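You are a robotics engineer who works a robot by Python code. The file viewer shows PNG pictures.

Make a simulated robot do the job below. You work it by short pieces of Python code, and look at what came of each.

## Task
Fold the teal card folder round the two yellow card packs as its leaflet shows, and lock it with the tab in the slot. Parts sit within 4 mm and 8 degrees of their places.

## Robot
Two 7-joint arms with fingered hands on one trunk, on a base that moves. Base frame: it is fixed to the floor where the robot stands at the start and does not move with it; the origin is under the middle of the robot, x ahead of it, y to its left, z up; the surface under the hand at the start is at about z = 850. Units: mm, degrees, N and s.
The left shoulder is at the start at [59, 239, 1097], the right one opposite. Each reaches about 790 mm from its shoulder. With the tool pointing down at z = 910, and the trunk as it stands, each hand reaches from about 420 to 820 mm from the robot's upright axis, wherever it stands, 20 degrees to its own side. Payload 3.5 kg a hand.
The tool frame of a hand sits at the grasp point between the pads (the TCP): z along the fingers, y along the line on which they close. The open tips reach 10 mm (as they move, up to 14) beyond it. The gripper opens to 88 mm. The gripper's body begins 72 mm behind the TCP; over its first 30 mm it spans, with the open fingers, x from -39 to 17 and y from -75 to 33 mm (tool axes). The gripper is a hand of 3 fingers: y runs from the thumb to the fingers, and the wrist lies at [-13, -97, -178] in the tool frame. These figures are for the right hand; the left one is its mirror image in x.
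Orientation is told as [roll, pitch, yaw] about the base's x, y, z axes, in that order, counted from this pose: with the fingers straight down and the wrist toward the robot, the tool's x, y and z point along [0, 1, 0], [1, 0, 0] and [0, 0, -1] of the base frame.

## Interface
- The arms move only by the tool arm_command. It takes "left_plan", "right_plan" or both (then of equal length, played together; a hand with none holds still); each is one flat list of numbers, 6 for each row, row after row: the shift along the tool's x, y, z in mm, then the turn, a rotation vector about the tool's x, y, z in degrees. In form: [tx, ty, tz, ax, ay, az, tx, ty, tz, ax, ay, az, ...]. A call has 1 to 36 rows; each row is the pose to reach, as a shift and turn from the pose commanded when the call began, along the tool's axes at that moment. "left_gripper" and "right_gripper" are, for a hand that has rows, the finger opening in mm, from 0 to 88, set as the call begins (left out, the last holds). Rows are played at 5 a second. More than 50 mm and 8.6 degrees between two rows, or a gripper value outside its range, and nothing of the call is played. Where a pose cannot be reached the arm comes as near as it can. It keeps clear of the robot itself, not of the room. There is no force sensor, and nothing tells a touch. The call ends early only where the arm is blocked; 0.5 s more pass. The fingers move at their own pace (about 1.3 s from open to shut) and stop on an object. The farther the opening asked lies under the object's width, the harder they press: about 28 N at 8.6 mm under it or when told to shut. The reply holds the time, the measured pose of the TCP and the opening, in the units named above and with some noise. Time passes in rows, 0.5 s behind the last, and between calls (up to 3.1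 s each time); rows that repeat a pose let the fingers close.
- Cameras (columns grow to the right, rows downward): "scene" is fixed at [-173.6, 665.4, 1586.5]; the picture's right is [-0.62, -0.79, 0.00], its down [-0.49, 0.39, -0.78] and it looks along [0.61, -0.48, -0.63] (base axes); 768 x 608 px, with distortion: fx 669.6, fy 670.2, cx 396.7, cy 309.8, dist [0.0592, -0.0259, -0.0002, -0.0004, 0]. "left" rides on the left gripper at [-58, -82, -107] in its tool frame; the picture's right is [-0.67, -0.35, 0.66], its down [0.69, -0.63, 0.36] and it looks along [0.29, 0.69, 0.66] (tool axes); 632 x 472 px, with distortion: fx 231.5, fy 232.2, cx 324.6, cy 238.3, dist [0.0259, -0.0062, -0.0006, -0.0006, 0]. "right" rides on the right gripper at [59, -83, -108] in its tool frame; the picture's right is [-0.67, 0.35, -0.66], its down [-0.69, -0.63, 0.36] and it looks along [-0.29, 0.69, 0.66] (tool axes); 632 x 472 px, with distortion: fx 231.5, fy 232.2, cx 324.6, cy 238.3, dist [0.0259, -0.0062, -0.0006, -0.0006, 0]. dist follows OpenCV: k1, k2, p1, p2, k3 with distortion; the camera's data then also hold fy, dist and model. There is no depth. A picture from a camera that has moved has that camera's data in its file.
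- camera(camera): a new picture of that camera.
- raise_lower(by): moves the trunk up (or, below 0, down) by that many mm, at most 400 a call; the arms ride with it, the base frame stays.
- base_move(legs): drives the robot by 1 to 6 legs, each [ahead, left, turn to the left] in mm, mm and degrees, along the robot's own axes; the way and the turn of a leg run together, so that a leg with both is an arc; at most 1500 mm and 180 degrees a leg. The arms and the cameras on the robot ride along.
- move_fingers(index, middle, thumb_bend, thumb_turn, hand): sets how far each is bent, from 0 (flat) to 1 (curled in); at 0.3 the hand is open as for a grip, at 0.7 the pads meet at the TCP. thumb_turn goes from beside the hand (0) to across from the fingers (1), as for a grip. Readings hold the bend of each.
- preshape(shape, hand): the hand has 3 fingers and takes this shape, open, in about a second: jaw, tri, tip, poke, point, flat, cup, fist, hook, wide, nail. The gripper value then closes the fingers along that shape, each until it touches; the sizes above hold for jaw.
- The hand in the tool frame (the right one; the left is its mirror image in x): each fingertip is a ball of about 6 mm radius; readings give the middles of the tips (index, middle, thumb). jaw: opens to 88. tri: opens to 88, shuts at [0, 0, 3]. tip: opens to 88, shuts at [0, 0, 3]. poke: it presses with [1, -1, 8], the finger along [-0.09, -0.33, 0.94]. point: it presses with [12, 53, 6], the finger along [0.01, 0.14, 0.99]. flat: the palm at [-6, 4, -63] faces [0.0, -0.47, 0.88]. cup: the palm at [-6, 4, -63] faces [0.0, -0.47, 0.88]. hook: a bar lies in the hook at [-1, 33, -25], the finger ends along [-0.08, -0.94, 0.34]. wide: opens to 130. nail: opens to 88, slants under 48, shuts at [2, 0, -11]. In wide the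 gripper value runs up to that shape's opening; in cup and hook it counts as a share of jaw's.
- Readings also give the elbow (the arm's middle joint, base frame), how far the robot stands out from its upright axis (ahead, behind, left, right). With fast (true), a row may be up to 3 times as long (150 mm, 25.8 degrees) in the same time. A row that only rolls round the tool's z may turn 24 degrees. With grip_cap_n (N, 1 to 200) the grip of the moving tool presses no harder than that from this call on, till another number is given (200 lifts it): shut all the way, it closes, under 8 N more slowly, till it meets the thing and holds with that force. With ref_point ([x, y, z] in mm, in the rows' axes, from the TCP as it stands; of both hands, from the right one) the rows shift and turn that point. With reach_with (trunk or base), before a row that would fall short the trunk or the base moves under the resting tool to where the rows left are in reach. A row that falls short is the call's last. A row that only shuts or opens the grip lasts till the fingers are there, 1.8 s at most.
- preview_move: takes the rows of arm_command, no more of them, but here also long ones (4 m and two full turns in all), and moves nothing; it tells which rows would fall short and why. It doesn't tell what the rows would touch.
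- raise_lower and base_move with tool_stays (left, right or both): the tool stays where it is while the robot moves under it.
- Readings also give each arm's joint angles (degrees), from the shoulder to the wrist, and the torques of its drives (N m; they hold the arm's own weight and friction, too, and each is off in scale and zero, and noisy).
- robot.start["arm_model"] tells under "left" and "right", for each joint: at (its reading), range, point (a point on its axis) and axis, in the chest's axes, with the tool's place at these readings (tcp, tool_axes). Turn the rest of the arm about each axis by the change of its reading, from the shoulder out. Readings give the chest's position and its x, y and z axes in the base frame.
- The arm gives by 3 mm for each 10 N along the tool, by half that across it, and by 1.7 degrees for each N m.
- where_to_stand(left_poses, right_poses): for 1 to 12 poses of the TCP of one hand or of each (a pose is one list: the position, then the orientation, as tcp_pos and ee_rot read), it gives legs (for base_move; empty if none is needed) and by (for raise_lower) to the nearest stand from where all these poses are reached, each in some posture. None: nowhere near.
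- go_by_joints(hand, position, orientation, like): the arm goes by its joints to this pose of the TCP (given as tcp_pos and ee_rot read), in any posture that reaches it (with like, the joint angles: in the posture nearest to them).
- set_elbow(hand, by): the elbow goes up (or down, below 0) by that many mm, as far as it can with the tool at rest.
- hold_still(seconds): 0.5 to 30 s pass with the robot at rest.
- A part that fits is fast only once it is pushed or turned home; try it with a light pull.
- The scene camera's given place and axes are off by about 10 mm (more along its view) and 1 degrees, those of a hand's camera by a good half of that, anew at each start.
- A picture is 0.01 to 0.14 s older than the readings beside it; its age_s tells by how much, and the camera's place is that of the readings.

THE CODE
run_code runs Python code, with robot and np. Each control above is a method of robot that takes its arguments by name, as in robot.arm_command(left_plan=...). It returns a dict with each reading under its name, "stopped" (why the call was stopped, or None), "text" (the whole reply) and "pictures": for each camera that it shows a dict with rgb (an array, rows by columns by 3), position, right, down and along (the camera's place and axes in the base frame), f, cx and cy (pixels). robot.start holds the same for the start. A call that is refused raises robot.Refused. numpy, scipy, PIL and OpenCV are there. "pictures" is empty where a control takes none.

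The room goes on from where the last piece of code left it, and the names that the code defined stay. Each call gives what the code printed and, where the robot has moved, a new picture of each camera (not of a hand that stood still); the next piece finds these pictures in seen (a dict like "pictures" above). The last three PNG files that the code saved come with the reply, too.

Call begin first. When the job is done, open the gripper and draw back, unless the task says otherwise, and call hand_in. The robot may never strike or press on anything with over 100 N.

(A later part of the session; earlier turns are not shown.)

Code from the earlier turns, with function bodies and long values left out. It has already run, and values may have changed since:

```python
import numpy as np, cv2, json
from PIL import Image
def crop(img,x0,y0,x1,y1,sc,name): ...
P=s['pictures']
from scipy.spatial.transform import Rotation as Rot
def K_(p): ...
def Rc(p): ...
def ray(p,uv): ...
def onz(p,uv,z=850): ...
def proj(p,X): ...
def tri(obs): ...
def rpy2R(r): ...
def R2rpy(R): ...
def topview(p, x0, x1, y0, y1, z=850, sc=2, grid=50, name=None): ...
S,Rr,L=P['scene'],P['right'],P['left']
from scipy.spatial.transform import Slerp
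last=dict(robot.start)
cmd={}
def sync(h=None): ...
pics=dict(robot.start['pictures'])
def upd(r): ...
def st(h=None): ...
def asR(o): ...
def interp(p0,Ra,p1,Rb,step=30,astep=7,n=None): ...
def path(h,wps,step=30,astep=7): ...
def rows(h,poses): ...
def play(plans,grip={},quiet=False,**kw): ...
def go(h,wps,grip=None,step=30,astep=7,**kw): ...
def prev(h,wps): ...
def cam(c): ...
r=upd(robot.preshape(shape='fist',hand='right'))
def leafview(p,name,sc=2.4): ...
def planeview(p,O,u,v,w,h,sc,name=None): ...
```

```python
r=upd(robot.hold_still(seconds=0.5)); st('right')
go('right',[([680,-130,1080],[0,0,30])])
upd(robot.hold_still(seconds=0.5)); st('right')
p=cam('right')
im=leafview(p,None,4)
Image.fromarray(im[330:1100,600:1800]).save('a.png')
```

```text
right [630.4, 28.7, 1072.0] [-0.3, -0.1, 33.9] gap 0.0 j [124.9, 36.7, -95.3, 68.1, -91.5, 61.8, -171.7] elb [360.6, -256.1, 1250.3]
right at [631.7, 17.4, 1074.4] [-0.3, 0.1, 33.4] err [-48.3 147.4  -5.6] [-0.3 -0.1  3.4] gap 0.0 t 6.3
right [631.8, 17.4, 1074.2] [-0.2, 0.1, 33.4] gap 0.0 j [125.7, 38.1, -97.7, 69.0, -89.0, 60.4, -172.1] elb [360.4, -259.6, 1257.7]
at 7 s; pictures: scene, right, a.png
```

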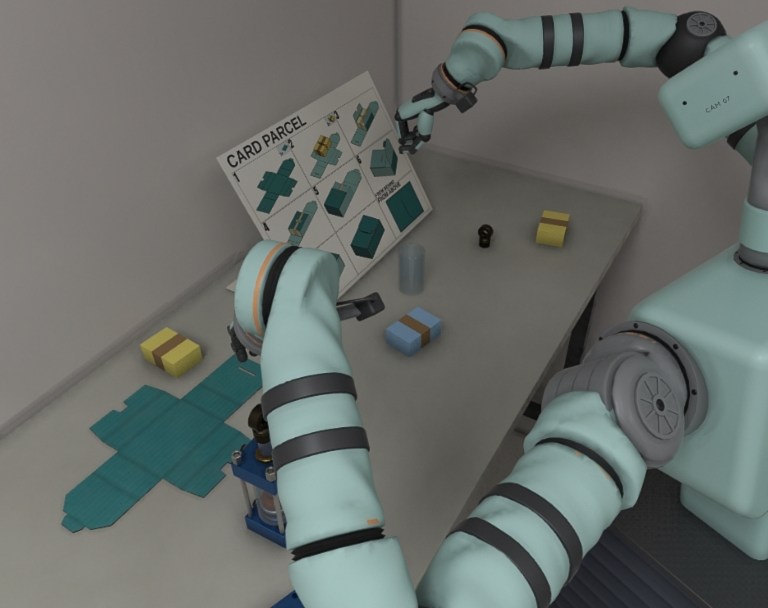

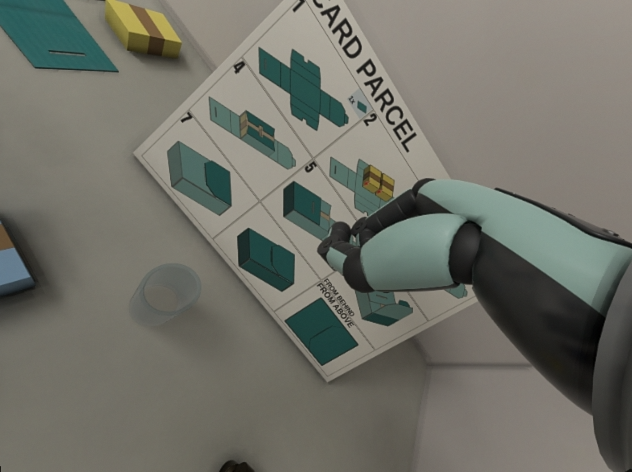

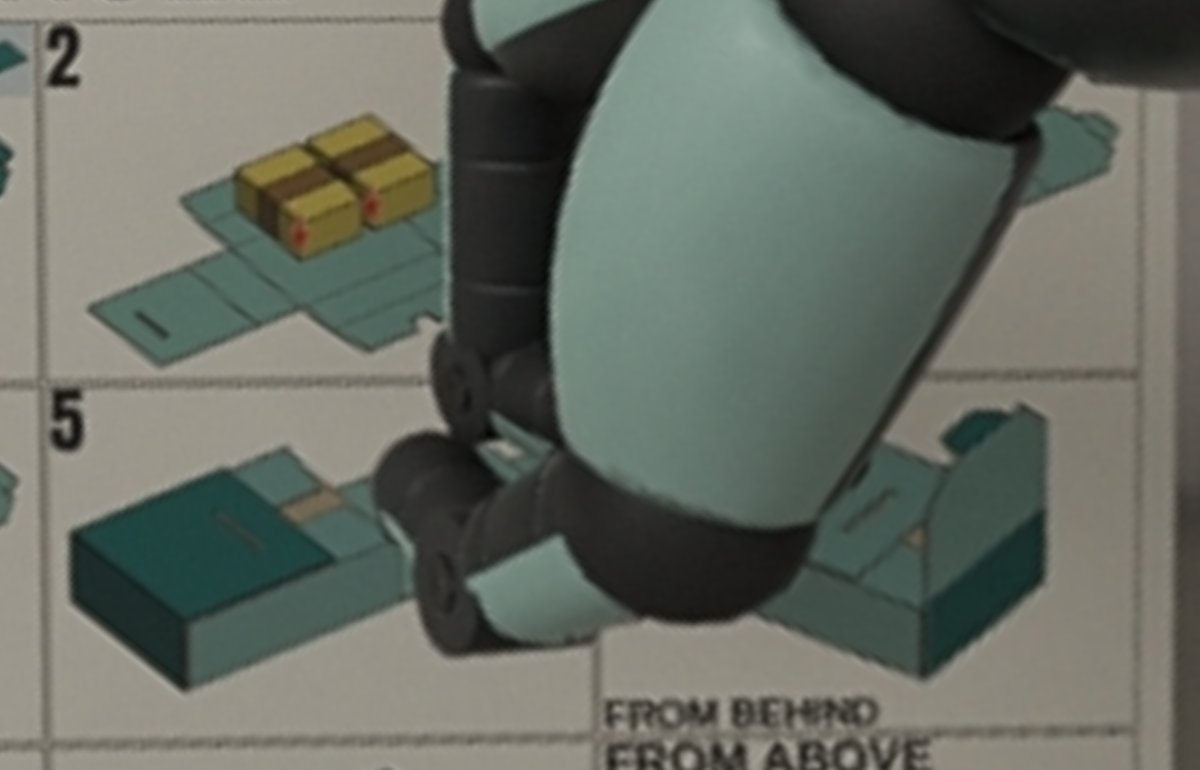

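```python
print(last['text'][-900:])
AM=robot.start['arm_model']
def fk_chest(h,q,full=False):
    m=AM[h];R=np.eye(3);t=np.zeros(3);pts=[];axs=[]
    for i in range(7):
        a=np.array(m['axis'][i]);a/=np.linalg.norm(a);p=np.array(m['point'][i])
        pts.append(R@p+t);axs.append(R@a)
        Ri=Rot.from_rotvec(a*np.radians(q[i]-m['at'][i])).as_matrix()
        t=R@(p-Ri@p)+t;R=R@Ri
    T=np.array(m['tool_axes']).T
    u,_,vt=np.linalg.svd(T);T=u@vt
    if full: return R@np.array(m['tcp'])+t,R@T,np.array(pts),np.array(axs)
    return R@np.array(m['tcp'])+t,R@T
def chest(): return np.array(last['chest position']),np.array(last['chest axes']).T
def fk(h,q,ch=None):
    c,C=ch or chest();p,R,pts,axs=fk_chest(h,q,True);return c+C@p,C@R,pts@C.T+c,axs@C.T
for h in ['left','right']:
    p,R,pts,_=fk(h,last[h+'_joint angles']);print(p.round(1),R2rpy(R).round(1),last[h+'_tcp_pos'],last[h+'_ee_rot']);print(pts.round())
def ik(h,p,R,q0,ch=None,it=60,center=0.0):
    q=np.array(q0,float);rg=np.array(AM[h]['range'])
    for k in range(it):
        pp,RR,pts,axs=fk(h,q,ch)
        e=np.r_[(p-pp)/200,Rot.from_matrix(R@RR.T).as_rotvec()]
        J=np.vstack([np.cross(axs,pp-pts).T/200,axs.T])
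        if np.linalg.norm(e)<2e-3 and (center==0 or k>it-10): break
        Ji=J.T@np.linalg.inv(J@J.T+0.002*np.eye(6))
        dq=Ji@e
        if center and k<it-10:
            x=(q-rg.mean(1))/(rg[:,1]-rg[:,0])*2
            dq+=(np.eye(7)-np.linalg.pinv(J)@J)@(-x**5*center)
        m=np.abs(dq).max()
        if m>0.3:dq*=0.3/m
        q=np.clip(q+np.degrees(dq),rg[:,0],rg[:,1])
    pp,RR,pts,axs=fk(h,q,ch)
    return q,np.linalg.norm(p-pp),np.degrees(Rot.from_matrix(R@RR.T).magnitude())
def margin(h,q):
    rg=np.array(AM[h]['range']);return np.minimum(q-rg[:,0],rg[:,1]-q).min()
def sols(h,p,o,n=25,ch=None,show=True):
    rg=np.array(AM[h]['range']);rs=np.random.RandomState(0);out=[]
    for k in range(n):
        q,e,a=ik(h,np.array(p,float),asR(o),rs.uniform(rg[:,0],rg[:,1]),ch,it=60,center=0.4)
        if e<2 and a<1 and all(np.abs(q-x).max()>25 for x in out): out.append(q)
    out.sort(key=lambda q:-margin(h,q))
    if show:
        for q in out: print(q.round(),'m',margin(h,q).round(),'elb',fk(h,q,ch)[2][3].round())
    return out
import time;t=time.time()
_=sols('right',[680,-130,1080],[0,0,30]);print(time.time()-t)
_=sols('right',[540,-290,880],[0,0,-40])
```

```text
taken
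[ 324.8  453.3 1074.5] [ 0.   0.  -0.1] [327.3, 454.9, 1072.7] [-0.1, 0.1, -0.1]
[[  68.  173. 1098.]
 [  57.  239. 1104.]
 [  30.  325. 1100.]
 [ -10.  534. 1106.]
 [  70.  531. 1158.]
 [ 228.  466. 1252.]
 [ 261.  466. 1208.]]
[ 629.6   15.4 1077.7] [-0.2 -0.2 33.4] [631.8, 17.4, 1074.2] [-0.2, 0.1, 33.4]
[[  68. -173. 1098.]
 [  90. -231. 1125.]
 [ 168. -248. 1167.]
 [ 360. -259. 1258.]
 [ 436. -201. 1268.]
 [ 555.  -48. 1255.]
 [ 583.  -30. 1212.]]
[ 95.  41. -41.  62. 100. -97.  36.] m 60.0 elb [ 381. -323. 1133.]
[  87.   19.    3.   62.   73. -124.   34.] m 40.0 elb [ 391. -242. 1071.]
[  93.    2.   35.   62.   42. -131.   19.] m 25.0 elb [ 383. -163. 1074.]
[108.  -9.  73.  63. 100. 118.  93.] m 14.0 elb [ 364. -101. 1125.]
[ 114.  -10.   85.   63.  -13. -112.  -14.] m 13.0 elb [ 357.  -90. 1147.]
[ 103.   48.  -62.   63. -117.   83.  165.] m 7.0 elb [ 370. -337. 1174.]
1.133610725402832
[ 109.   71. -112.  113. -146.   84.  -89.] m 18.0 elb [ 303. -434. 1199.]
[  45.   -7.   21.  112.   12. -130.   61.] m 16.0 elb [ 257. -181.  860.]
[ 46. -10.  23. 112.  97. 127. 147.] m 13.0 elb [ 257. -169.  864.]
[  49.   52.  -29.  112.  157.  137. -153.] m 7.0 elb [ 271. -437.  969.]
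at 7 s; pictures: none, as the robot has not moved
```

```python
def play(plans,grip={},quiet=False,**kw):
    n=max(len(v) for v in plans.values())
    plans={h:list(v)+[v[-1]]*(n-len(v)) for h,v in plans.items()}
    for i in range(0,n,36):
        a=dict(kw)
        for h,v in plans.items():
            a[h+'_plan']=rows(h,v[i:i+36])
            if h in grip and i==0 and grip[h] is not None: a[h+'_gripper']=grip[h]
        r=upd(robot.arm_command(**a)); r['ok']=True
        for h,v in plans.items(): cmd[h]=v[i:i+36][-1]
        extra=[l for l in r['text'].split('\n') if not any(l.startswith(k) for k in ('time_s','left_','right_','trunk travel','robot x','stands out','chest '))]
        if extra: print('NOTE',extra)
        bad=r['stopped'] or any(np.linalg.norm(np.array(r[h+'_tcp_pos'])-cmd[h][0])>8 for h in plans) or any('short' in l for l in extra)
        if bad:
            print('STOPPED/SHORT',r['stopped'])
            for h in plans: print(h,r[h+'_tcp_pos'],r[h+'_ee_rot'],'wanted',cmd[h][0].round(1),r[h+'_joint angles']); sync(h)
            r['ok']=False
            raise RuntimeError('move ended short')
    if not quiet:
        for h in plans:
            e=np.array(r[h+'_tcp_pos'])-cmd[h][0]
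            ea=np.degrees(Rot.from_matrix(rpy2R(r[h+'_ee_rot'])@cmd[h][1].T).as_rotvec())
            print(h,'at',r[h+'_tcp_pos'],r[h+'_ee_rot'],'err',e.round(1),ea.round(1),'gap',r[h+'_finger_gap'],'t',r['time_s'],'j',np.round(r[h+'_joint angles']))
    return r
sync('right')
prev('right',[([620,0,1075],[0,0,10]),([650,-110,1090],[0,0,5])])
```

```text
every row is in reach
right fingertips at the last pose, as now bent (base frame): [[644.0, -104.0, 1137.0], [644.0, -117.0, 1137.0], [663.0, -90.0, 1107.0]]
at 7 s; pictures: scene
```

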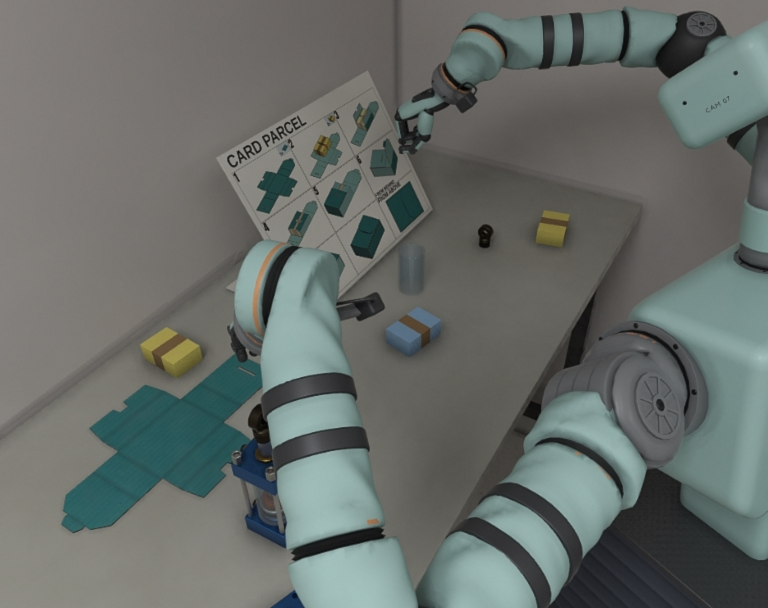

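```python
go('right',[([620,0,1075],[0,0,10]),([670,-110,1080],[0,0,5])])
p=cam('right')
im=leafview(p,None,4)
Image.fromarray(im[330:1100,600:1800]).save('a.png')
```

```text
NOTE ["right joints allow a turn about the tool's z of: [70.0, -10.0]"]
right at [670.9, -109.0, 1078.2] [0.3, 0.1, 5.0] err [ 0.9  1.  -1.8] [ 0.3  0.1 -0. ] gap 0.0 t 9.8 j [ 128.   47. -108.   71.  -97.   65. -151.]
at 10 s; pictures: scene, right, a.png
```

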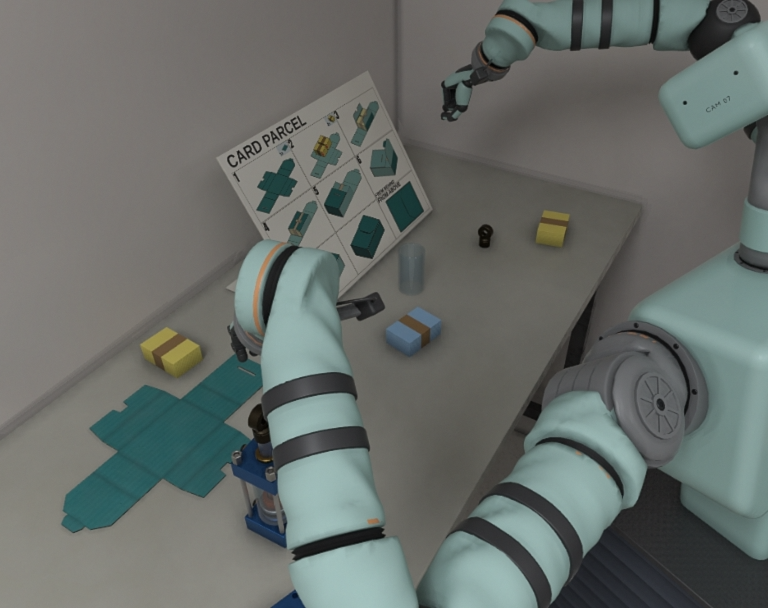

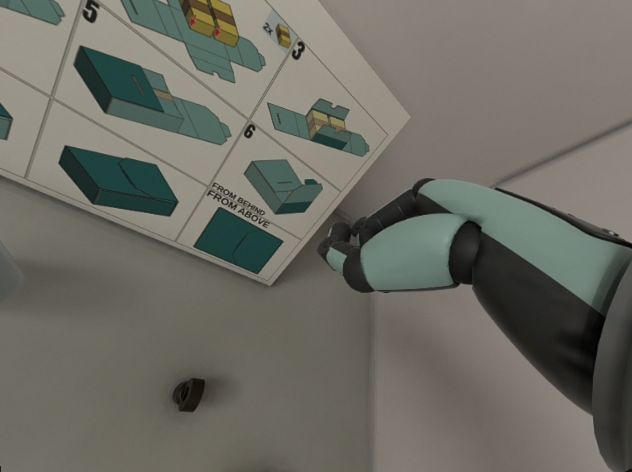

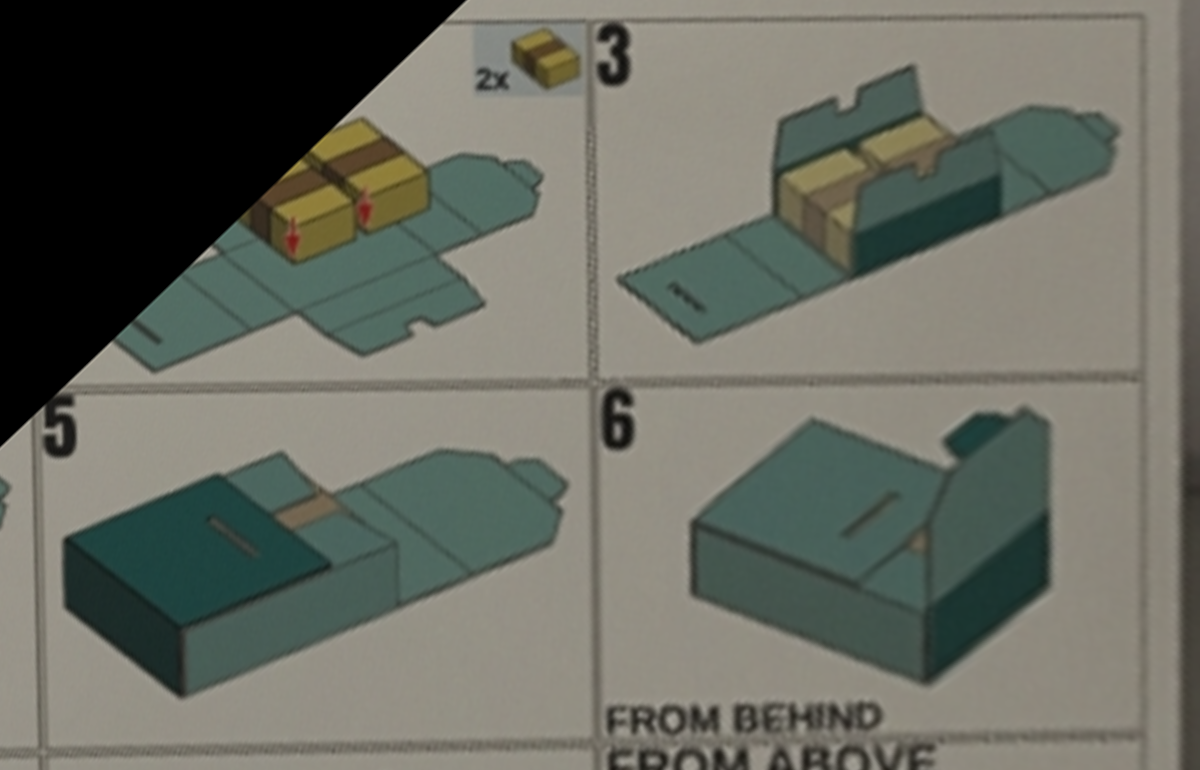

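```python
print(onz(S,[(536.3,242.8),(562.3,247)]), onz(S,[(544,210.3),(566,232),(538.3,228.7)],885))
go('right',[([560,-230,1060],[0,0,-20]),([520,-290,1000],[0,0,-30])],grip=88)
upd(robot.preshape(shape='jaw',hand='right'))
p=cam('right');pA=p
_=topview(p,420,720,-450,-100,z=885,sc=3,name='a.png')
```

```text
[[ 535.00302188 -245.16633139  850.        ]
 [ 493.12089413 -273.86586533  850.        ]] [[ 573.45304715 -302.6495571   885.        ]
 [ 491.73214044 -274.6517992   885.        ]
 [ 533.01669687 -241.88130048  885.        ]]
NOTE ["right joints allow a turn about the tool's z of: [290.0, -50.0]"]
right at [518.9, -287.8, 997.5] [0.4, -0.3, -30.0] err [-1.1  2.2 -2.5] [ 0.2 -0.5  0. ] gap 0.0 t 12.3 j [ 137.   80. -125.  120. -130.   79. -104.]
at 14 s; pictures: scene, right, a.png
```

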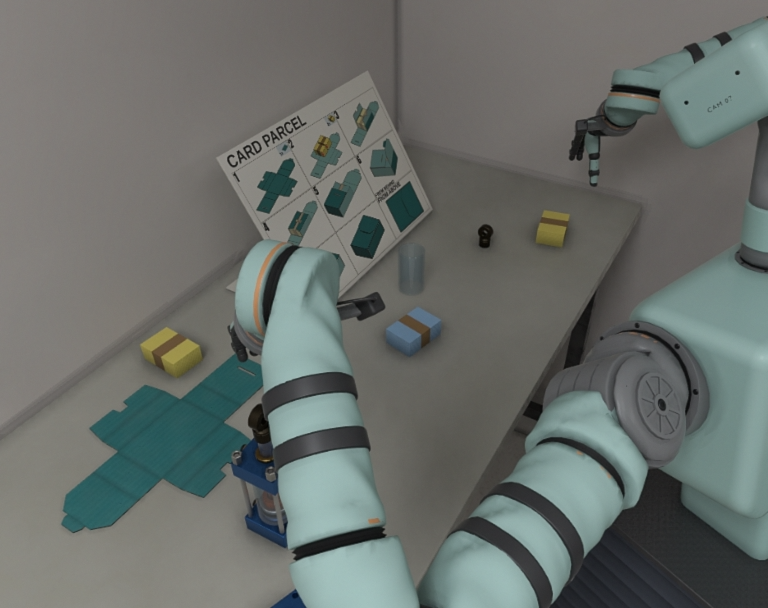

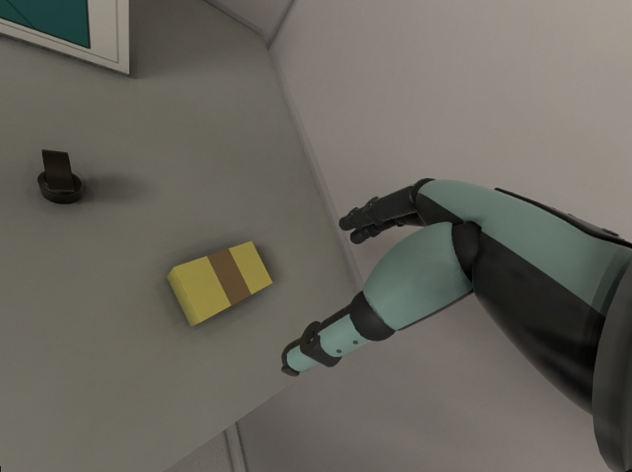

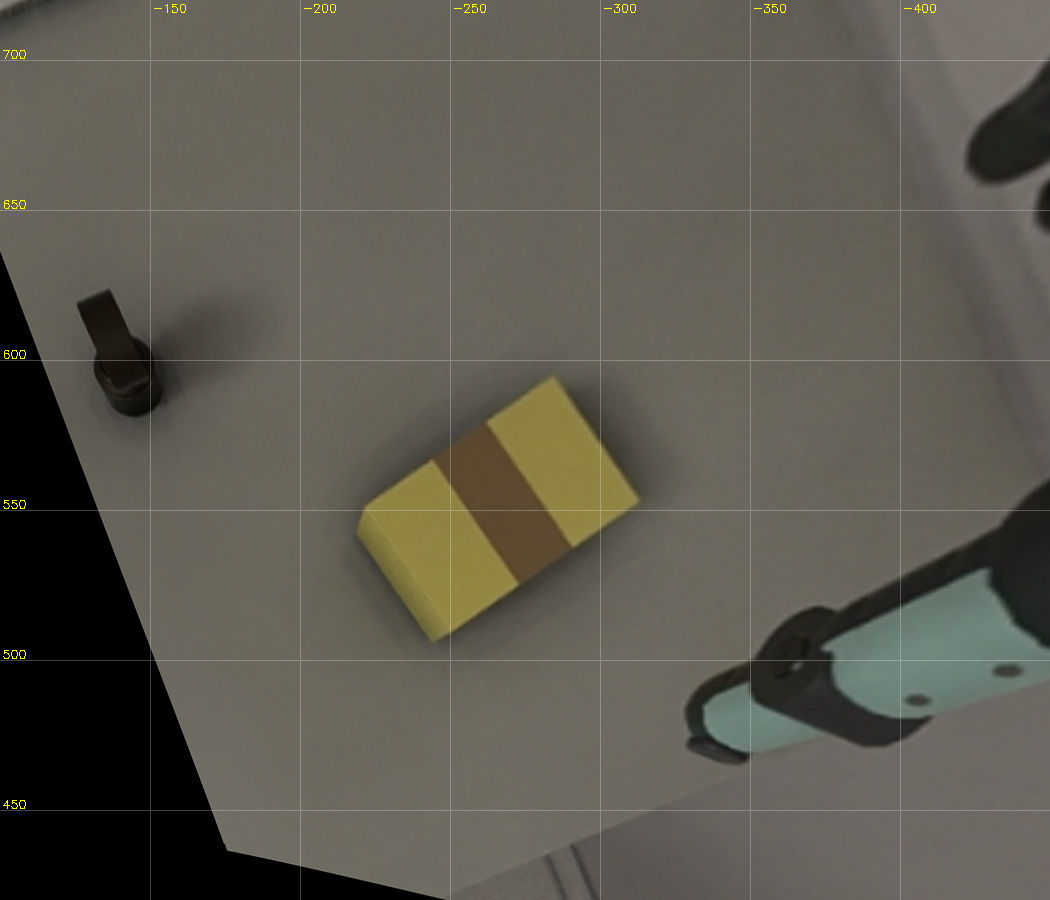

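```python
st()
def UV(X,a=21.):
    X=np.array(X,float);c,s_=np.cos(np.radians(a)),np.sin(np.radians(a))
    return np.stack([X[...,0]*c+X[...,1]*s_,-X[...,0]*s_+X[...,1]*c,X[...,2]],-1)
print('wall/table',UV(onz(pA,[(268,48),(300,150),(355,290),(210,5)])).round())
print('front edge',UV(onz(pA,[(168,468),(290,385)])).round())
print('elbow',UV(last['right_elbow']))
views={'right':[],'left':[]}
def snap(h):
    r=robot.camera(camera=h);p=dict(r['pictures'][h])
    p['tcp']=np.array(last[h+'_tcp_pos']);p['R']=rpy2R(last[h+'_ee_rot']);p['tips']=np.array(last[h+'_fingertips']);p['hand']=h
    pics[h]=p
    return p
r=robot.camera(camera='right');print([k for k in r.keys()])
pA=snap('right');views['right'].append(pA)
print((pA['R'].T@(pA['position']-pA['tcp'])).round(2),(Rc(pA)@pA['R']).round(4))
prev('right',[([545,-262,960],[0,0,-55]),([550,-266,868],[0,0,-55])])
```

```text
left [328.3, 454.9, 1072.1] [-0.1, 0.1, -0.1] gap 87.6 j [-36.5, 78.9, 79.5, 125.3, 127.2, -101.3, 50.6] elb [-10.3, 534.4, 1105.5]
right [519.0, -288.0, 997.6] [0.4, -0.3, -30.0] gap 81.0 j [137.3, 80.2, -125.4, 120.3, -129.5, 78.6, -104.0] elb [239.8, -445.8, 1276.7]
wall/table [[ 887. -648.  850.]
 [ 636. -641.  850.]
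 [ 366. -661.  850.]
 [ 908. -537.  850.]]
front edge [[ 293. -389.  850.]
 [ 295. -502.  850.]]
elbow [  64.11215437 -502.12678843 1276.7       ]
['stopped', 'text', 'taken', 'pictures']
[  60.04  -81.94 -106.61] [[-0.6703  0.3501 -0.6544]
 [-0.6853 -0.6303  0.3646]
 [-0.2848  0.6929  0.6624]]
every row is in reach
right fingertips at the last pose, as now bent (base frame): [[582.0, -301.0, 864.0], [571.0, -309.0, 863.0], [521.0, -222.0, 865.0]]
at 14 s; pictures: scene
```

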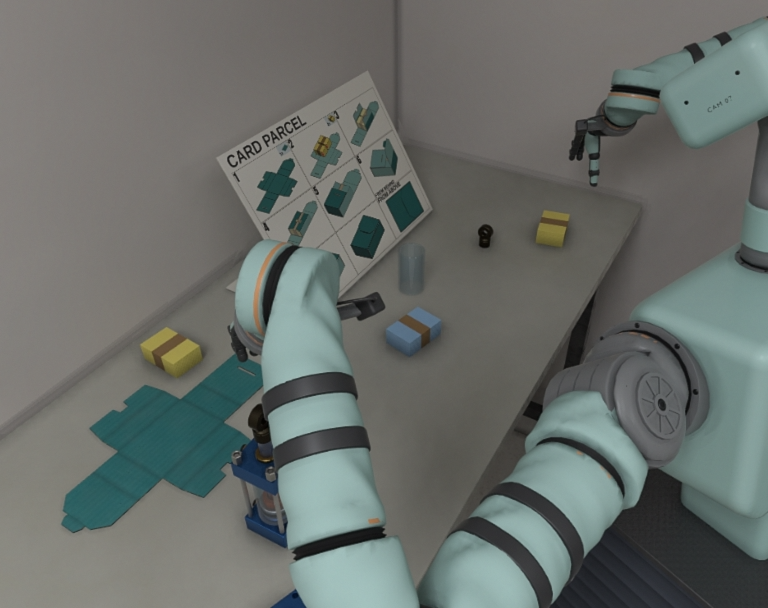

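```python
def snap(h,wait=0.5):
    upd(robot.hold_still(seconds=wait))
    r=robot.camera(camera=h);p=dict(r['pictures'][h])
    p['tcp']=np.array(last[h+'_tcp_pos']);p['R']=rpy2R(last[h+'_ee_rot']);p['tips']=np.array(last[h+'_fingertips']);p['hand']=h
    pics[h]=p
    return p
views['right']=[snap('right')]
for w in [([540,-270,950],[0,0,-20]),([500,-250,950],[0,0,-55]),([560,-290,950],[0,0,-90]),([550,-266,930],[0,0,-55])]:
    go('right',[w]);p=snap('right');views['right'].append(p)
    print((p['R'].T@(p['position']-p['tcp'])).round(2),UV(last['right_elbow']).round())
def sheet(ims,name,cols=2):
    ims=list(ims)
    while len(ims)%cols: ims.append(np.zeros_like(ims[0]))
    Image.fromarray(np.vstack([np.hstack(ims[i:i+cols]) for i in range(0,len(ims),cols)])).save(name)
sheet([topview(p,490,610,-330,-200,z=885,sc=4,grid=20) for p in views['right']],'a.png',3)
```

```text
NOTE ["right joints allow a turn about the tool's z of: [300.0, -40.0]"]
right at [541.0, -265.5, 946.4] [0.5, -0.2, -20.4] err [ 1.   4.5 -3.6] [ 0.4 -0.4 -0.4] gap 83.0 t 15.7 j [ 128.   76. -124.  118. -134.   67. -101.]
[  58.8   -83.88 -107.38] [  93. -503. 1258.]
NOTE ["right joints allow a turn about the tool's z of: [260.0, -80.0]"]
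right at [501.8, -246.9, 947.7] [0.3, 0.3, -55.2] err [ 1.8  3.1 -2.3] [ 0.4 -0.1 -0.2] gap 83.0 t 17.8 j [ 130.   64. -122.  119. -130.   95.  -76.]
[  59.64  -84.32 -106.34] [ 140. -467. 1274.]
NOTE ["right joints allow a turn about the tool's z of: [230.0, -110.0]"]
right at [558.7, -287.4, 948.1] [0.0, 0.3, -90.2] err [-1.3  2.6 -1.9] [ 0.3 -0.  -0.2] gap 83.0 t 19.8 j [ 124.   55. -122.   90. -118.  107.  -74.]
[  61.85  -86.07 -107.95] [ 191. -449. 1254.]
NOTE ["right joints allow a turn about the tool's z of: [260.0, -80.0]"]
right at [550.6, -263.0, 927.9] [0.2, 0.0, -55.0] err [ 0.6  3.  -2.1] [ 0.1 -0.2  0. ] gap 83.0 t 21.6 j [ 125.   61. -122.  107. -129.   89.  -81.]
[  61.08  -83.93 -107.44] [ 158. -467. 1256.]
at 22 s; pictures: scene, right, a.png
```

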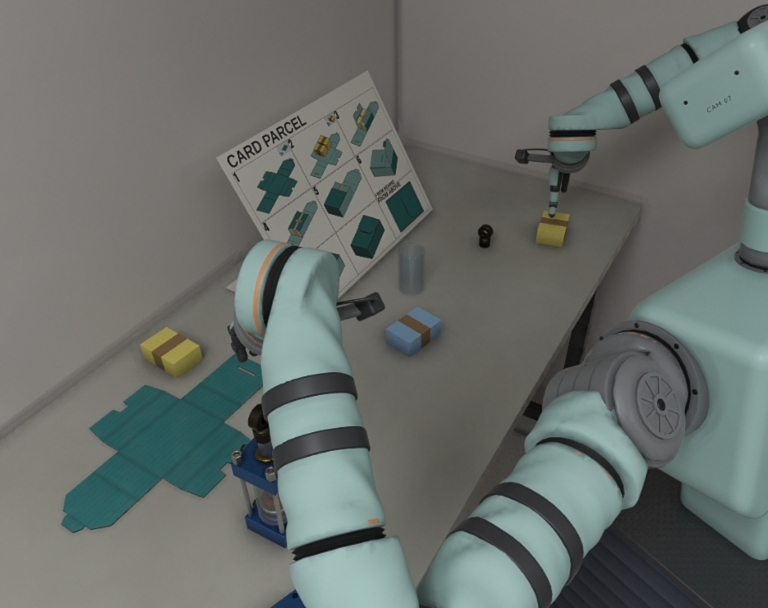

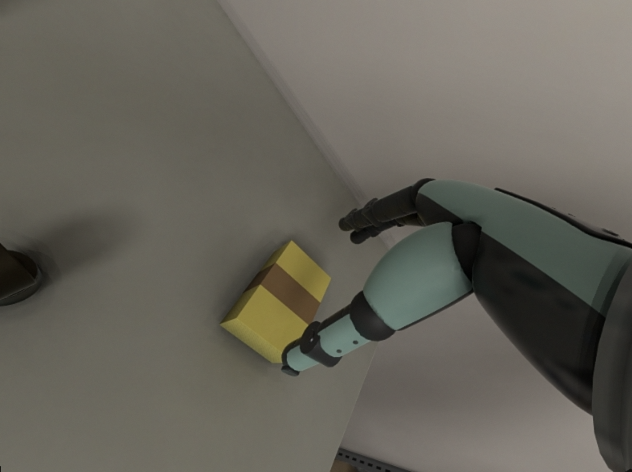

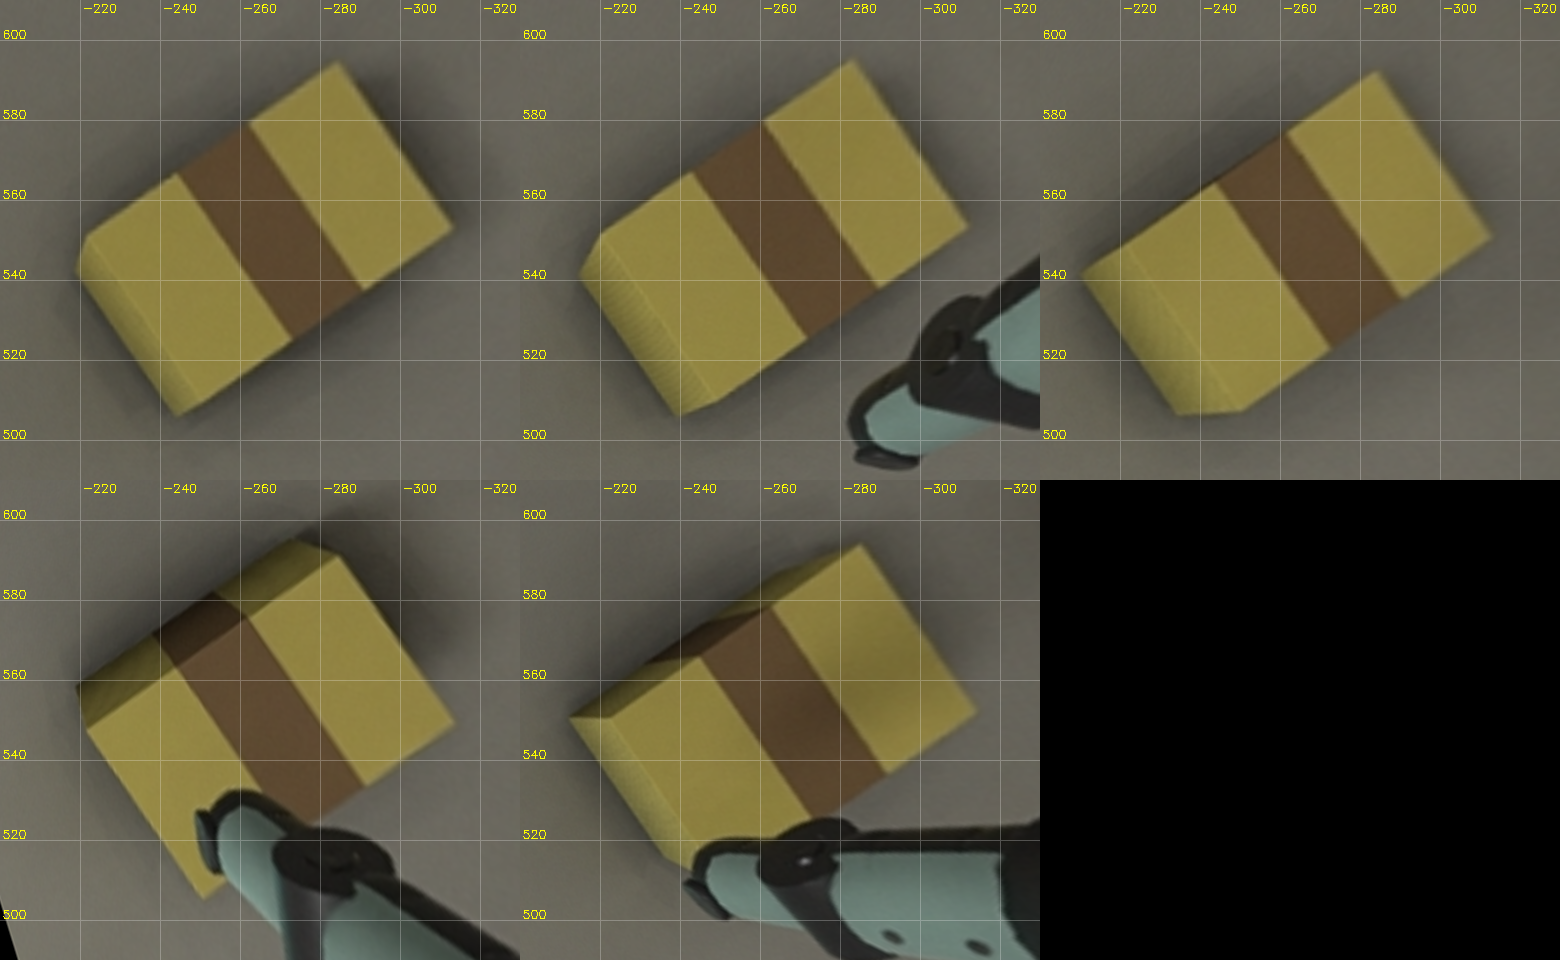

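```python
for i in range(5):
    p=snap('right');print(p['tcp'],last['right_ee_rot'],p['position'],(p['R'].T@(p['position']-p['tcp'])).round(2),p['along'],last['right_joint angles'],last['right_joint torques'])
print(cmd['right'][0], fk('right',last['right_joint angles'])[0], last['chest position'],last['robot x, y, heading'])
print(last['right_fingertips'],last['right_bend'])
```

```text
[ 550.8 -262.9  927.8] [0.3, 0.1, -55.3] [ 552.8 -159.6 1035.7] [  61.01  -83.98 -107.44] [ 0.1626 -0.7309 -0.6629] [124.8, 61.2, -122.0, 107.3, -129.3, 89.2, -80.6] [11.2, 1.85, 4.63, -2.75, -0.28, 0.08, 0.0]
[ 550.8 -262.8  927.8] [0.3, 0.1, -55.3] [ 552.8 -159.6 1035.7] [  60.96  -83.89 -107.44] [ 0.1626 -0.7309 -0.6629] [124.8, 61.2, -122.0, 107.3, -129.3, 89.2, -80.6] [11.07, 2.02, 4.65, -2.86, -0.28, 0.07, -0.02]
[ 550.8 -262.8  927.8] [0.3, 0.1, -55.3] [ 552.8 -159.6 1035.7] [  60.96  -83.89 -107.44] [ 0.1626 -0.7309 -0.6629] [124.8, 61.2, -122.0, 107.3, -129.3, 89.2, -80.6] [11.07, 1.96, 4.65, -2.88, -0.27, 0.08, -0.01]
[ 550.8 -262.9  927.8] [0.3, 0.1, -55.3] [ 552.8 -159.6 1035.7] [  61.01  -83.98 -107.44] [ 0.1626 -0.7309 -0.6629] [124.8, 61.2, -122.0, 107.3, -129.3, 89.2, -80.6] [11.09, 2.04, 4.63, -2.88, -0.28, 0.07, -0.01]
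[ 550.8 -262.9  927.8] [0.3, 0.1, -55.3] [ 552.8 -159.6 1035.7] [  61.01  -83.98 -107.44] [ 0.1626 -0.7309 -0.6629] [124.8, 61.2, -122.0, 107.3, -129.3, 89.2, -80.6] [11.09, 2.05, 4.62, -2.77, -0.27, 0.08, -0.01]
[ 550. -266.  930.] [ 549.12778022 -265.14320288  929.73456735] [31.7, 0.0, 1103.9] [-2.1, 2.9, 0.2]
[[5.5, 49.4, 2.4], [-8.2, 50.3, 2.3], [0.0, -50.3, 0.9]] [0.3, 0.3, 0.34, 0.97]
at 25 s; pictures: scene
```

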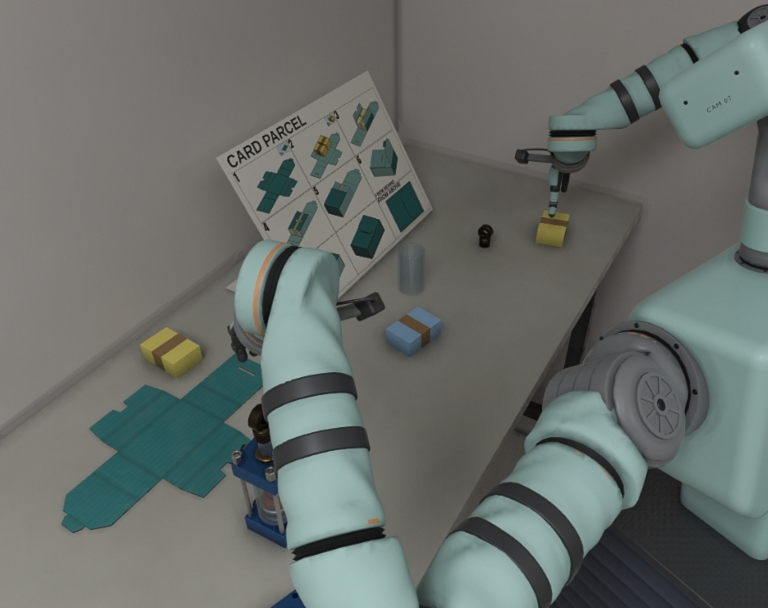

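```python
from scipy.optimize import least_squares
from scipy.ndimage import map_coordinates, gaussian_filter
def lab(p):
    if 'lab' not in p:
        l=cv2.cvtColor(p['rgb'].astype(np.float32)/255,cv2.COLOR_RGB2Lab)
        p['lab']=gaussian_filter(l,(0.6,0.6,0))
    return p['lab']
def corr(p,d):
    # d: shift (camera axes) and rotation vector (deg, camera axes)
    q=dict(p);R=Rc(p).T
    q['position']=np.array(p['position'])+R@np.array(d[:3]);R2=R@Rot.from_rotvec(np.radians(d[3:6])).as_matrix()
    q['right'],q['down'],q['along']=R2.T
    return q
def fproj(p,X):
    c=(np.asarray(X,float).reshape(-1,3)-p['position'])@Rc(p).T
    a=c[:,0]/c[:,2];b=c[:,1]/c[:,2];k1,k2,p1,p2,k3=p['dist'];r2=a*a+b*b;f=1+k1*r2+k2*r2*r2
    uv=np.c_[(a*f+2*p1*a*b+p2*(r2+2*a*a))*p['f']+p['cx'],(b*f+p1*(r2+2*b*b)+2*p2*a*b)*p['fy']+p['cy']]
    uv[(c[:,2]<5)|(r2>5)]=-999
    return uv
def samp(segs,n):
    out=[];dirs=[]
    for (A,B),k in zip(segs,n):
        t=(np.arange(k)+1)/(k+1);out.append(A+(B-A)*t[:,None]);dirs.append(np.tile((B-A)/np.linalg.norm(B-A),(k,1)))
    return np.vstack(out),np.vstack(dirs)
def occluded(o,X,faces,eps=0.8):
    occ=np.zeros(len(X),bool);D=X-o;Ln=np.linalg.norm(D,axis=1);D=D/Ln[:,None]
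    for F in faces:
        F=np.array(F);n=np.cross(F[1]-F[0],F[2]-F[0]);n/=np.linalg.norm(n)
        dn=D@n;dn[np.abs(dn)<1e-9]=1e-9;t=((F[0]-o)@n)/dn;Q=o+D*t[:,None]
        ins=np.ones(len(X),bool)
        for i in range(len(F)):
            ins&=(np.cross(F[(i+1)%len(F)]-F[i],Q-F[i])@n)>0
        occ|=ins&(t>0)&(t<Ln-eps)
    return occ
def edgefind(p,X,D,rng,w=(0.5,1,1),thr=1.2,mask=None):
    uv=fproj(p,X);t=fproj(p,X+D*0.5)-uv;t/=np.linalg.norm(t,axis=1,keepdims=True)+1e-9;n=np.c_[-t[:,1],t[:,0]]
    s=np.arange(-rng-1,rng+1.01,0.25);l=lab(p);prof=0
    for off in(-1,0,1):
        Q=uv[:,None]+n[:,None]*s[None,:,None]+t[:,None]*off
        prof=prof+np.stack([map_coordinates(l[...,c],[Q[...,1],Q[...,0]],order=1,mode='nearest')*w[c] for c in range(3)],-1)/3
    g=np.linalg.norm(prof[:,4:]-prof[:,:-4],axis=-1);ss=s[2:-2]
    gw=g*np.exp(-0.5*(ss/(rng*1.0))**2);k=gw.argmax(1)
    pos=np.zeros(len(X))
    for i in range(len(X)):
        j=k[i]
        while 0<j<len(ss)-1 and max(g[i,j-1],g[i,j+1])>g[i,j]: j+=1 if g[i,j+1]>g[i,j-1] else -1
        k[i]=j;a,b=max(0,j-3),min(len(ss),j+4);ww=np.maximum(g[i,a:b]-0.7*g[i,j],0);pos[i]=(ww@ss[a:b])/(ww.sum()+1e-9)
    H,W=l.shape[:2]
    ok=(g[np.arange(len(X)),k]>thr)&(k>0)&(k<len(ss)-1)&(uv[:,0]>3)&(uv[:,0]<W-4)&(uv[:,1]>3)&(uv[:,1]<H-4)
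    if mask is not None: ok&=~mask[np.clip(uv[:,1].astype(int),0,H-1),np.clip(uv[:,0].astype(int),0,W-1)]
    return uv+n*pos[:,None],n,ok
def handmask(p):
    m=np.zeros(p['rgb'].shape[:2],np.uint8)
    if p.get('hand')=='right': cv2.fillPoly(m,[np.array([(632,215),(500,180),(420,172),(332,213),(345,250),(368,262),(345,300),(275,345),(280,382),(340,372),(480,300),(580,410),(590,472),(632,472)])],1)
    if p.get('hand')=='left': cv2.fillPoly(m,[np.array([(0,195),(150,235),(250,188),(330,222),(320,255),(300,258),(335,300),(392,345),(380,372),(330,355),(235,300),(190,345),(160,472),(0,472)])],1)
    return m>0
def efit(model,x0,ps,camf=None,prior=None,rngs=(8,5,3,2),dens=3.0,w=(0.5,1,1),thr=1.2,masks=None,verbose=True):
    x=np.array(x0,float);x0=x.copy()
    camf=camf or (lambda p,x,i:p)
    segs,_=model(x);ns=[max(1,int(np.linalg.norm(B-A)/dens)) for A,B in segs]
    for rng in rngs:
        segs,faces=model(x);X,D=samp(segs,ns);M=[]
        for i,p in enumerate(ps):
            lab(p);q=camf(p,x,i)
            m,n,ok=edgefind(q,X,D,rng,w,thr,masks[i] if masks else handmask(p));ok&=~occluded(q['position'],X,faces);M.append((m[ok],n[ok],ok))
        def res(x):
            X,_=samp(model(x)[0],ns)
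            r=[((fproj(camf(p,x,i),X[ok])-m)*n).sum(1) for i,(p,(m,n,ok)) in enumerate(zip(ps,M))]
            if prior is not None: r.append((x-x0)/np.array(prior)*0.5)
            return np.concatenate(r)
        s_=least_squares(res,x,loss='cauchy',f_scale=max(0.4,rng/6),x_scale='jac',max_nfev=25);x=s_.x
    r=res(x)
    if verbose: print('n',[int(m[2].sum()) for m in M],'med|r|',np.median(np.abs(r)).round(3),'inl',(np.abs(r)<1).mean().round(2))
    return x
def Rz(a): return Rot.from_euler('z',a,degrees=True).as_matrix()
def box(c,R,L_,W_,H_,band=22):
    v=lambda a,b,h:np.array(c)+R@np.array([a,b,h])
    cs=[(-1,-1),(1,-1),(1,1),(-1,1)]
    T=[v(a*L_/2,b*W_/2,0) for a,b in cs];B=[v(a*L_/2,b*W_/2,-H_) for a,b in cs]
    segs=[(T[i],T[(i+1)%4]) for i in range(4)]+[(B[i],B[(i+1)%4]) for i in range(4)]+[(T[i],B[i]) for i in range(4)]
    segs+=[(v(a*band/2,-W_/2,0),v(a*band/2,W_/2,0)) for a in(-1,1)]
    faces=[T,B]+[[T[i],T[(i+1)%4],B[(i+1)%4],B[i]] for i in range(4)]
    return segs,faces
def draw(p,segs,faces=(),sc=3,roi=None,name=None,col=(255,0,0)):
    im=cv2.resize(p['rgb'],None,fx=sc,fy=sc,interpolation=cv2.INTER_CUBIC)
    X,_=samp(segs,[max(2,int(np.linalg.norm(B-A)/2)) for A,B in segs]);X=X[~occluded(np.array(p['position']),X,faces)]
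    uv=(fproj(p,X)+.5)*sc-.5
    for u,v in uv:
        if 0<=u<im.shape[1] and 0<=v<im.shape[0]: cv2.circle(im,(int(round(u)),int(round(v))),1,col,-1)
    if roi: im=im[int(roi[1]*sc):int(roi[3]*sc),int(roi[0]*sc):int(roi[2]*sc)]
    if name: Image.fromarray(im).save(name)
    return im
def fromtcp(p,h):
    m={'right':np.array([59,-83,-108.]),'left':np.array([-58,-82,-107.])}[h]
    Rm=MOUNT[h];q=dict(p);q['position']=p['tcp']+p['R']@m;q['right'],q['down'],q['along']=(Rm@p['R'].T);return q
MOUNT={'right':np.mean([Rc(p)@p['R'] for p in views['right']],0)}
mod=lambda x:box([x[0],x[1],x[2]],Rz(x[3]),x[4],x[5],x[6],x[7])
x0=[551,-267,885,-55,76,50,35,22,0,0,0,0,0,0]
pr=[20,20,20,10,10,10,10,10,4,4,4,.5,.5,.5]
xa=efit(mod,x0,views['right'],lambda p,x,i:corr(p,x[8:]),pr);print(xa.round(2))
xb=efit(mod,x0,views['right'],lambda p,x,i:corr(fromtcp(p,'right'),x[8:]),pr);print(xb.round(2))
sheet([draw(corr(p,xa[8:]),*mod(xa),sc=2.5,roi=(130,150,400,420)) for p in views['right'][1:]],'a.png')
```

```text
n [150, 140, 172, 142, 158] med|r| 0.177 inl 0.91
[ 5.4954e+02 -2.6362e+02  8.8854e+02 -5.5210e+01  7.7610e+01  5.1640e+01
  3.0230e+01  2.2010e+01  1.8100e+00  4.8000e-01 -7.5800e+00  2.4000e-01
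 -3.5000e-01  1.4000e-01]
n [185, 140, 137, 142, 159] med|r| 0.212 inl 0.98
[ 5.4689e+02 -2.6280e+02  8.8532e+02 -5.5620e+01  7.6340e+01  5.1060e+01
  3.0200e+01  2.1700e+01 -7.6000e-01  7.3800e+00 -4.4000e+00  7.1000e-01
 -7.0000e-01  1.1000e+00]
at 25 s; pictures: a.png
```

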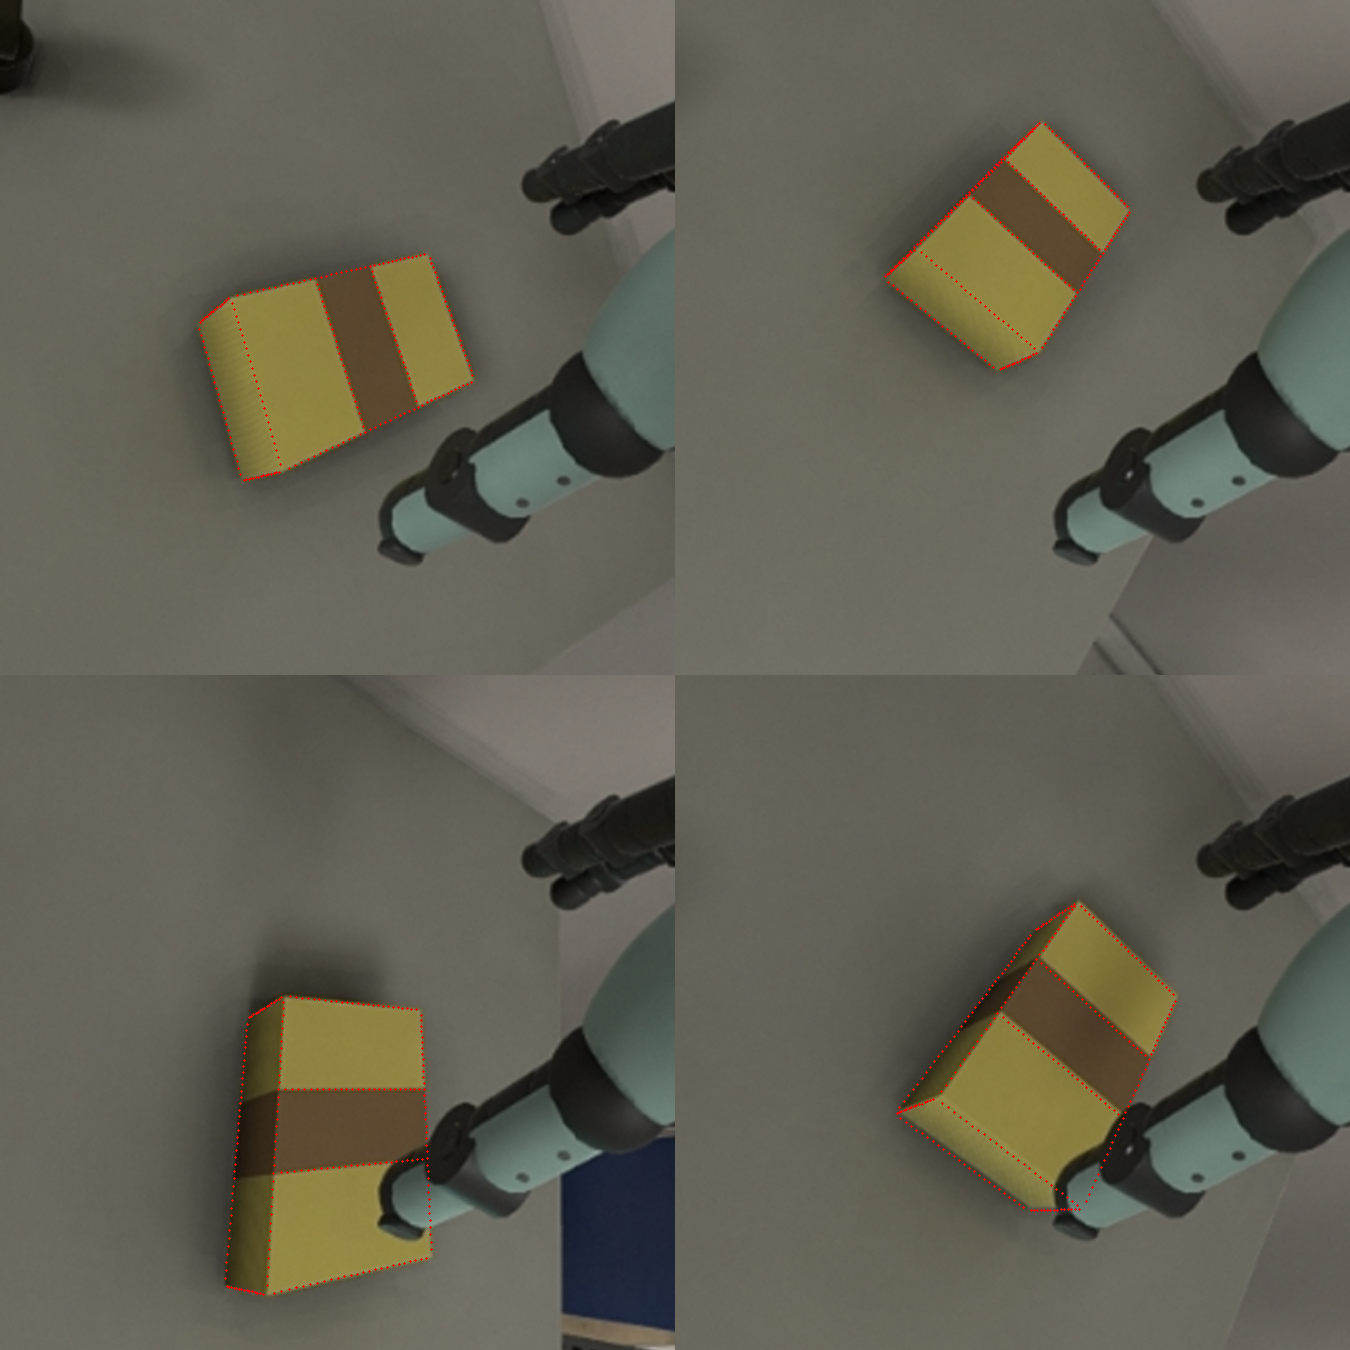

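```python
np.set_printoptions(suppress=True,linewidth=160)
def tipdraw(p,sc=8,roi=(270,190,400,390),cams=None,r=6):
    im=cv2.resize(p['rgb'],None,fx=sc,fy=sc,interpolation=cv2.INTER_CUBIC)
    im=np.clip(255*(im/255.)**0.6,0,255).astype(np.uint8)
    for q,col in zip(cams,[(255,0,0),(0,255,0),(0,128,255)]):
        for t in p['tips']:
            X=p['tcp']+p['R']@t;d=X-q['position'];d/=np.linalg.norm(d);a=np.cross(d,[0,0,1.]);a/=np.linalg.norm(a);b=np.cross(d,a)
            th=np.linspace(0,2*np.pi,30)[:,None]
            for u,v in (fproj(q,X+r*(a*np.cos(th)+b*np.sin(th)))+.5)*sc-.5: cv2.circle(im,(int(u),int(v)),1,col,-1)
    return im[roi[1]*sc:roi[3]*sc,roi[0]*sc:roi[2]*sc]
p=views['right'][2]
Image.fromarray(tipdraw(p,6,cams=[fromtcp(p,'right'),corr(fromtcp(p,'right'),xa[8:]),corr(fromtcp(p,'right'),xb[8:])])).save('a.png')
```

```text
at 25 s; pictures: a.png
```

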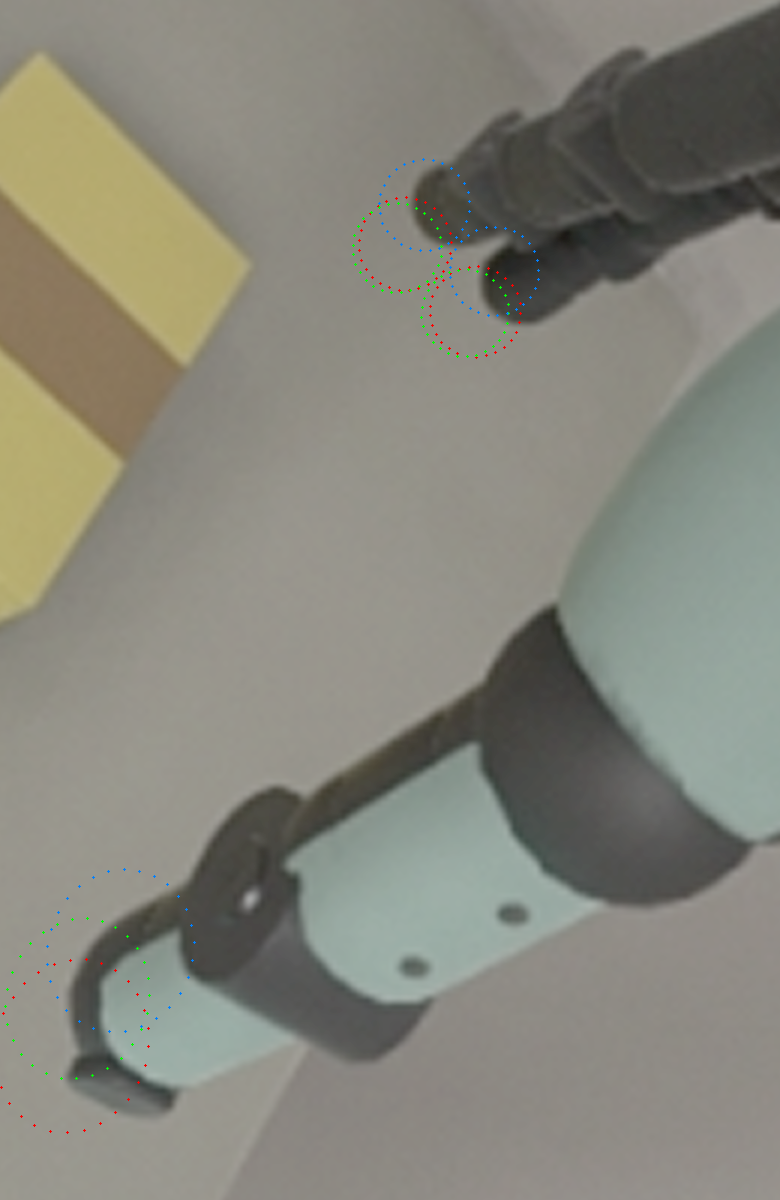

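```python
upd(robot.preshape(shape='wide',hand='right'));sync('right')
go('right',[([548,-263,915],[0,0,-55.4])],grip=104)
print(last['right_fingertips'])
go('right',[([548,-263,892],[0,0,-55.4])],step=10)
p=snap('right');views['right'].append(p);print(last['right_fingertips'])
crop(p['rgb'],200,150,480,420,3.5,'a.png')
```

```text
NOTE ["right joints allow a turn about the tool's z of: [260.0, -80.0]"]
right at [548.1, -263.6, 915.6] [0.3, 0.1, -55.3] err [ 0.1 -0.6  0.6] [ 0.3 -0.2  0.1] gap 111.1 t 26.4 j [ 123.   61. -122.  108. -131.   88.  -79.]
[[4.5, 57.3, -2.2], [-8.8, 57.7, -1.9], [0.0, -60.7, -4.9]]
NOTE ["right joints allow a turn about the tool's z of: [260.0, -80.0]"]
right at [547.3, -263.8, 893.5] [0.3, 0.1, -55.3] err [-0.7 -0.8  1.5] [ 0.3 -0.2  0.1] gap 103.7 t 27.8 j [ 120.   60. -122.  108. -132.   87.  -76.]
[[4.5, 57.3, -2.2], [-8.9, 57.8, -1.6], [0.6, -58.3, -2.9]]
at 28 s; pictures: scene, right, a.png
```

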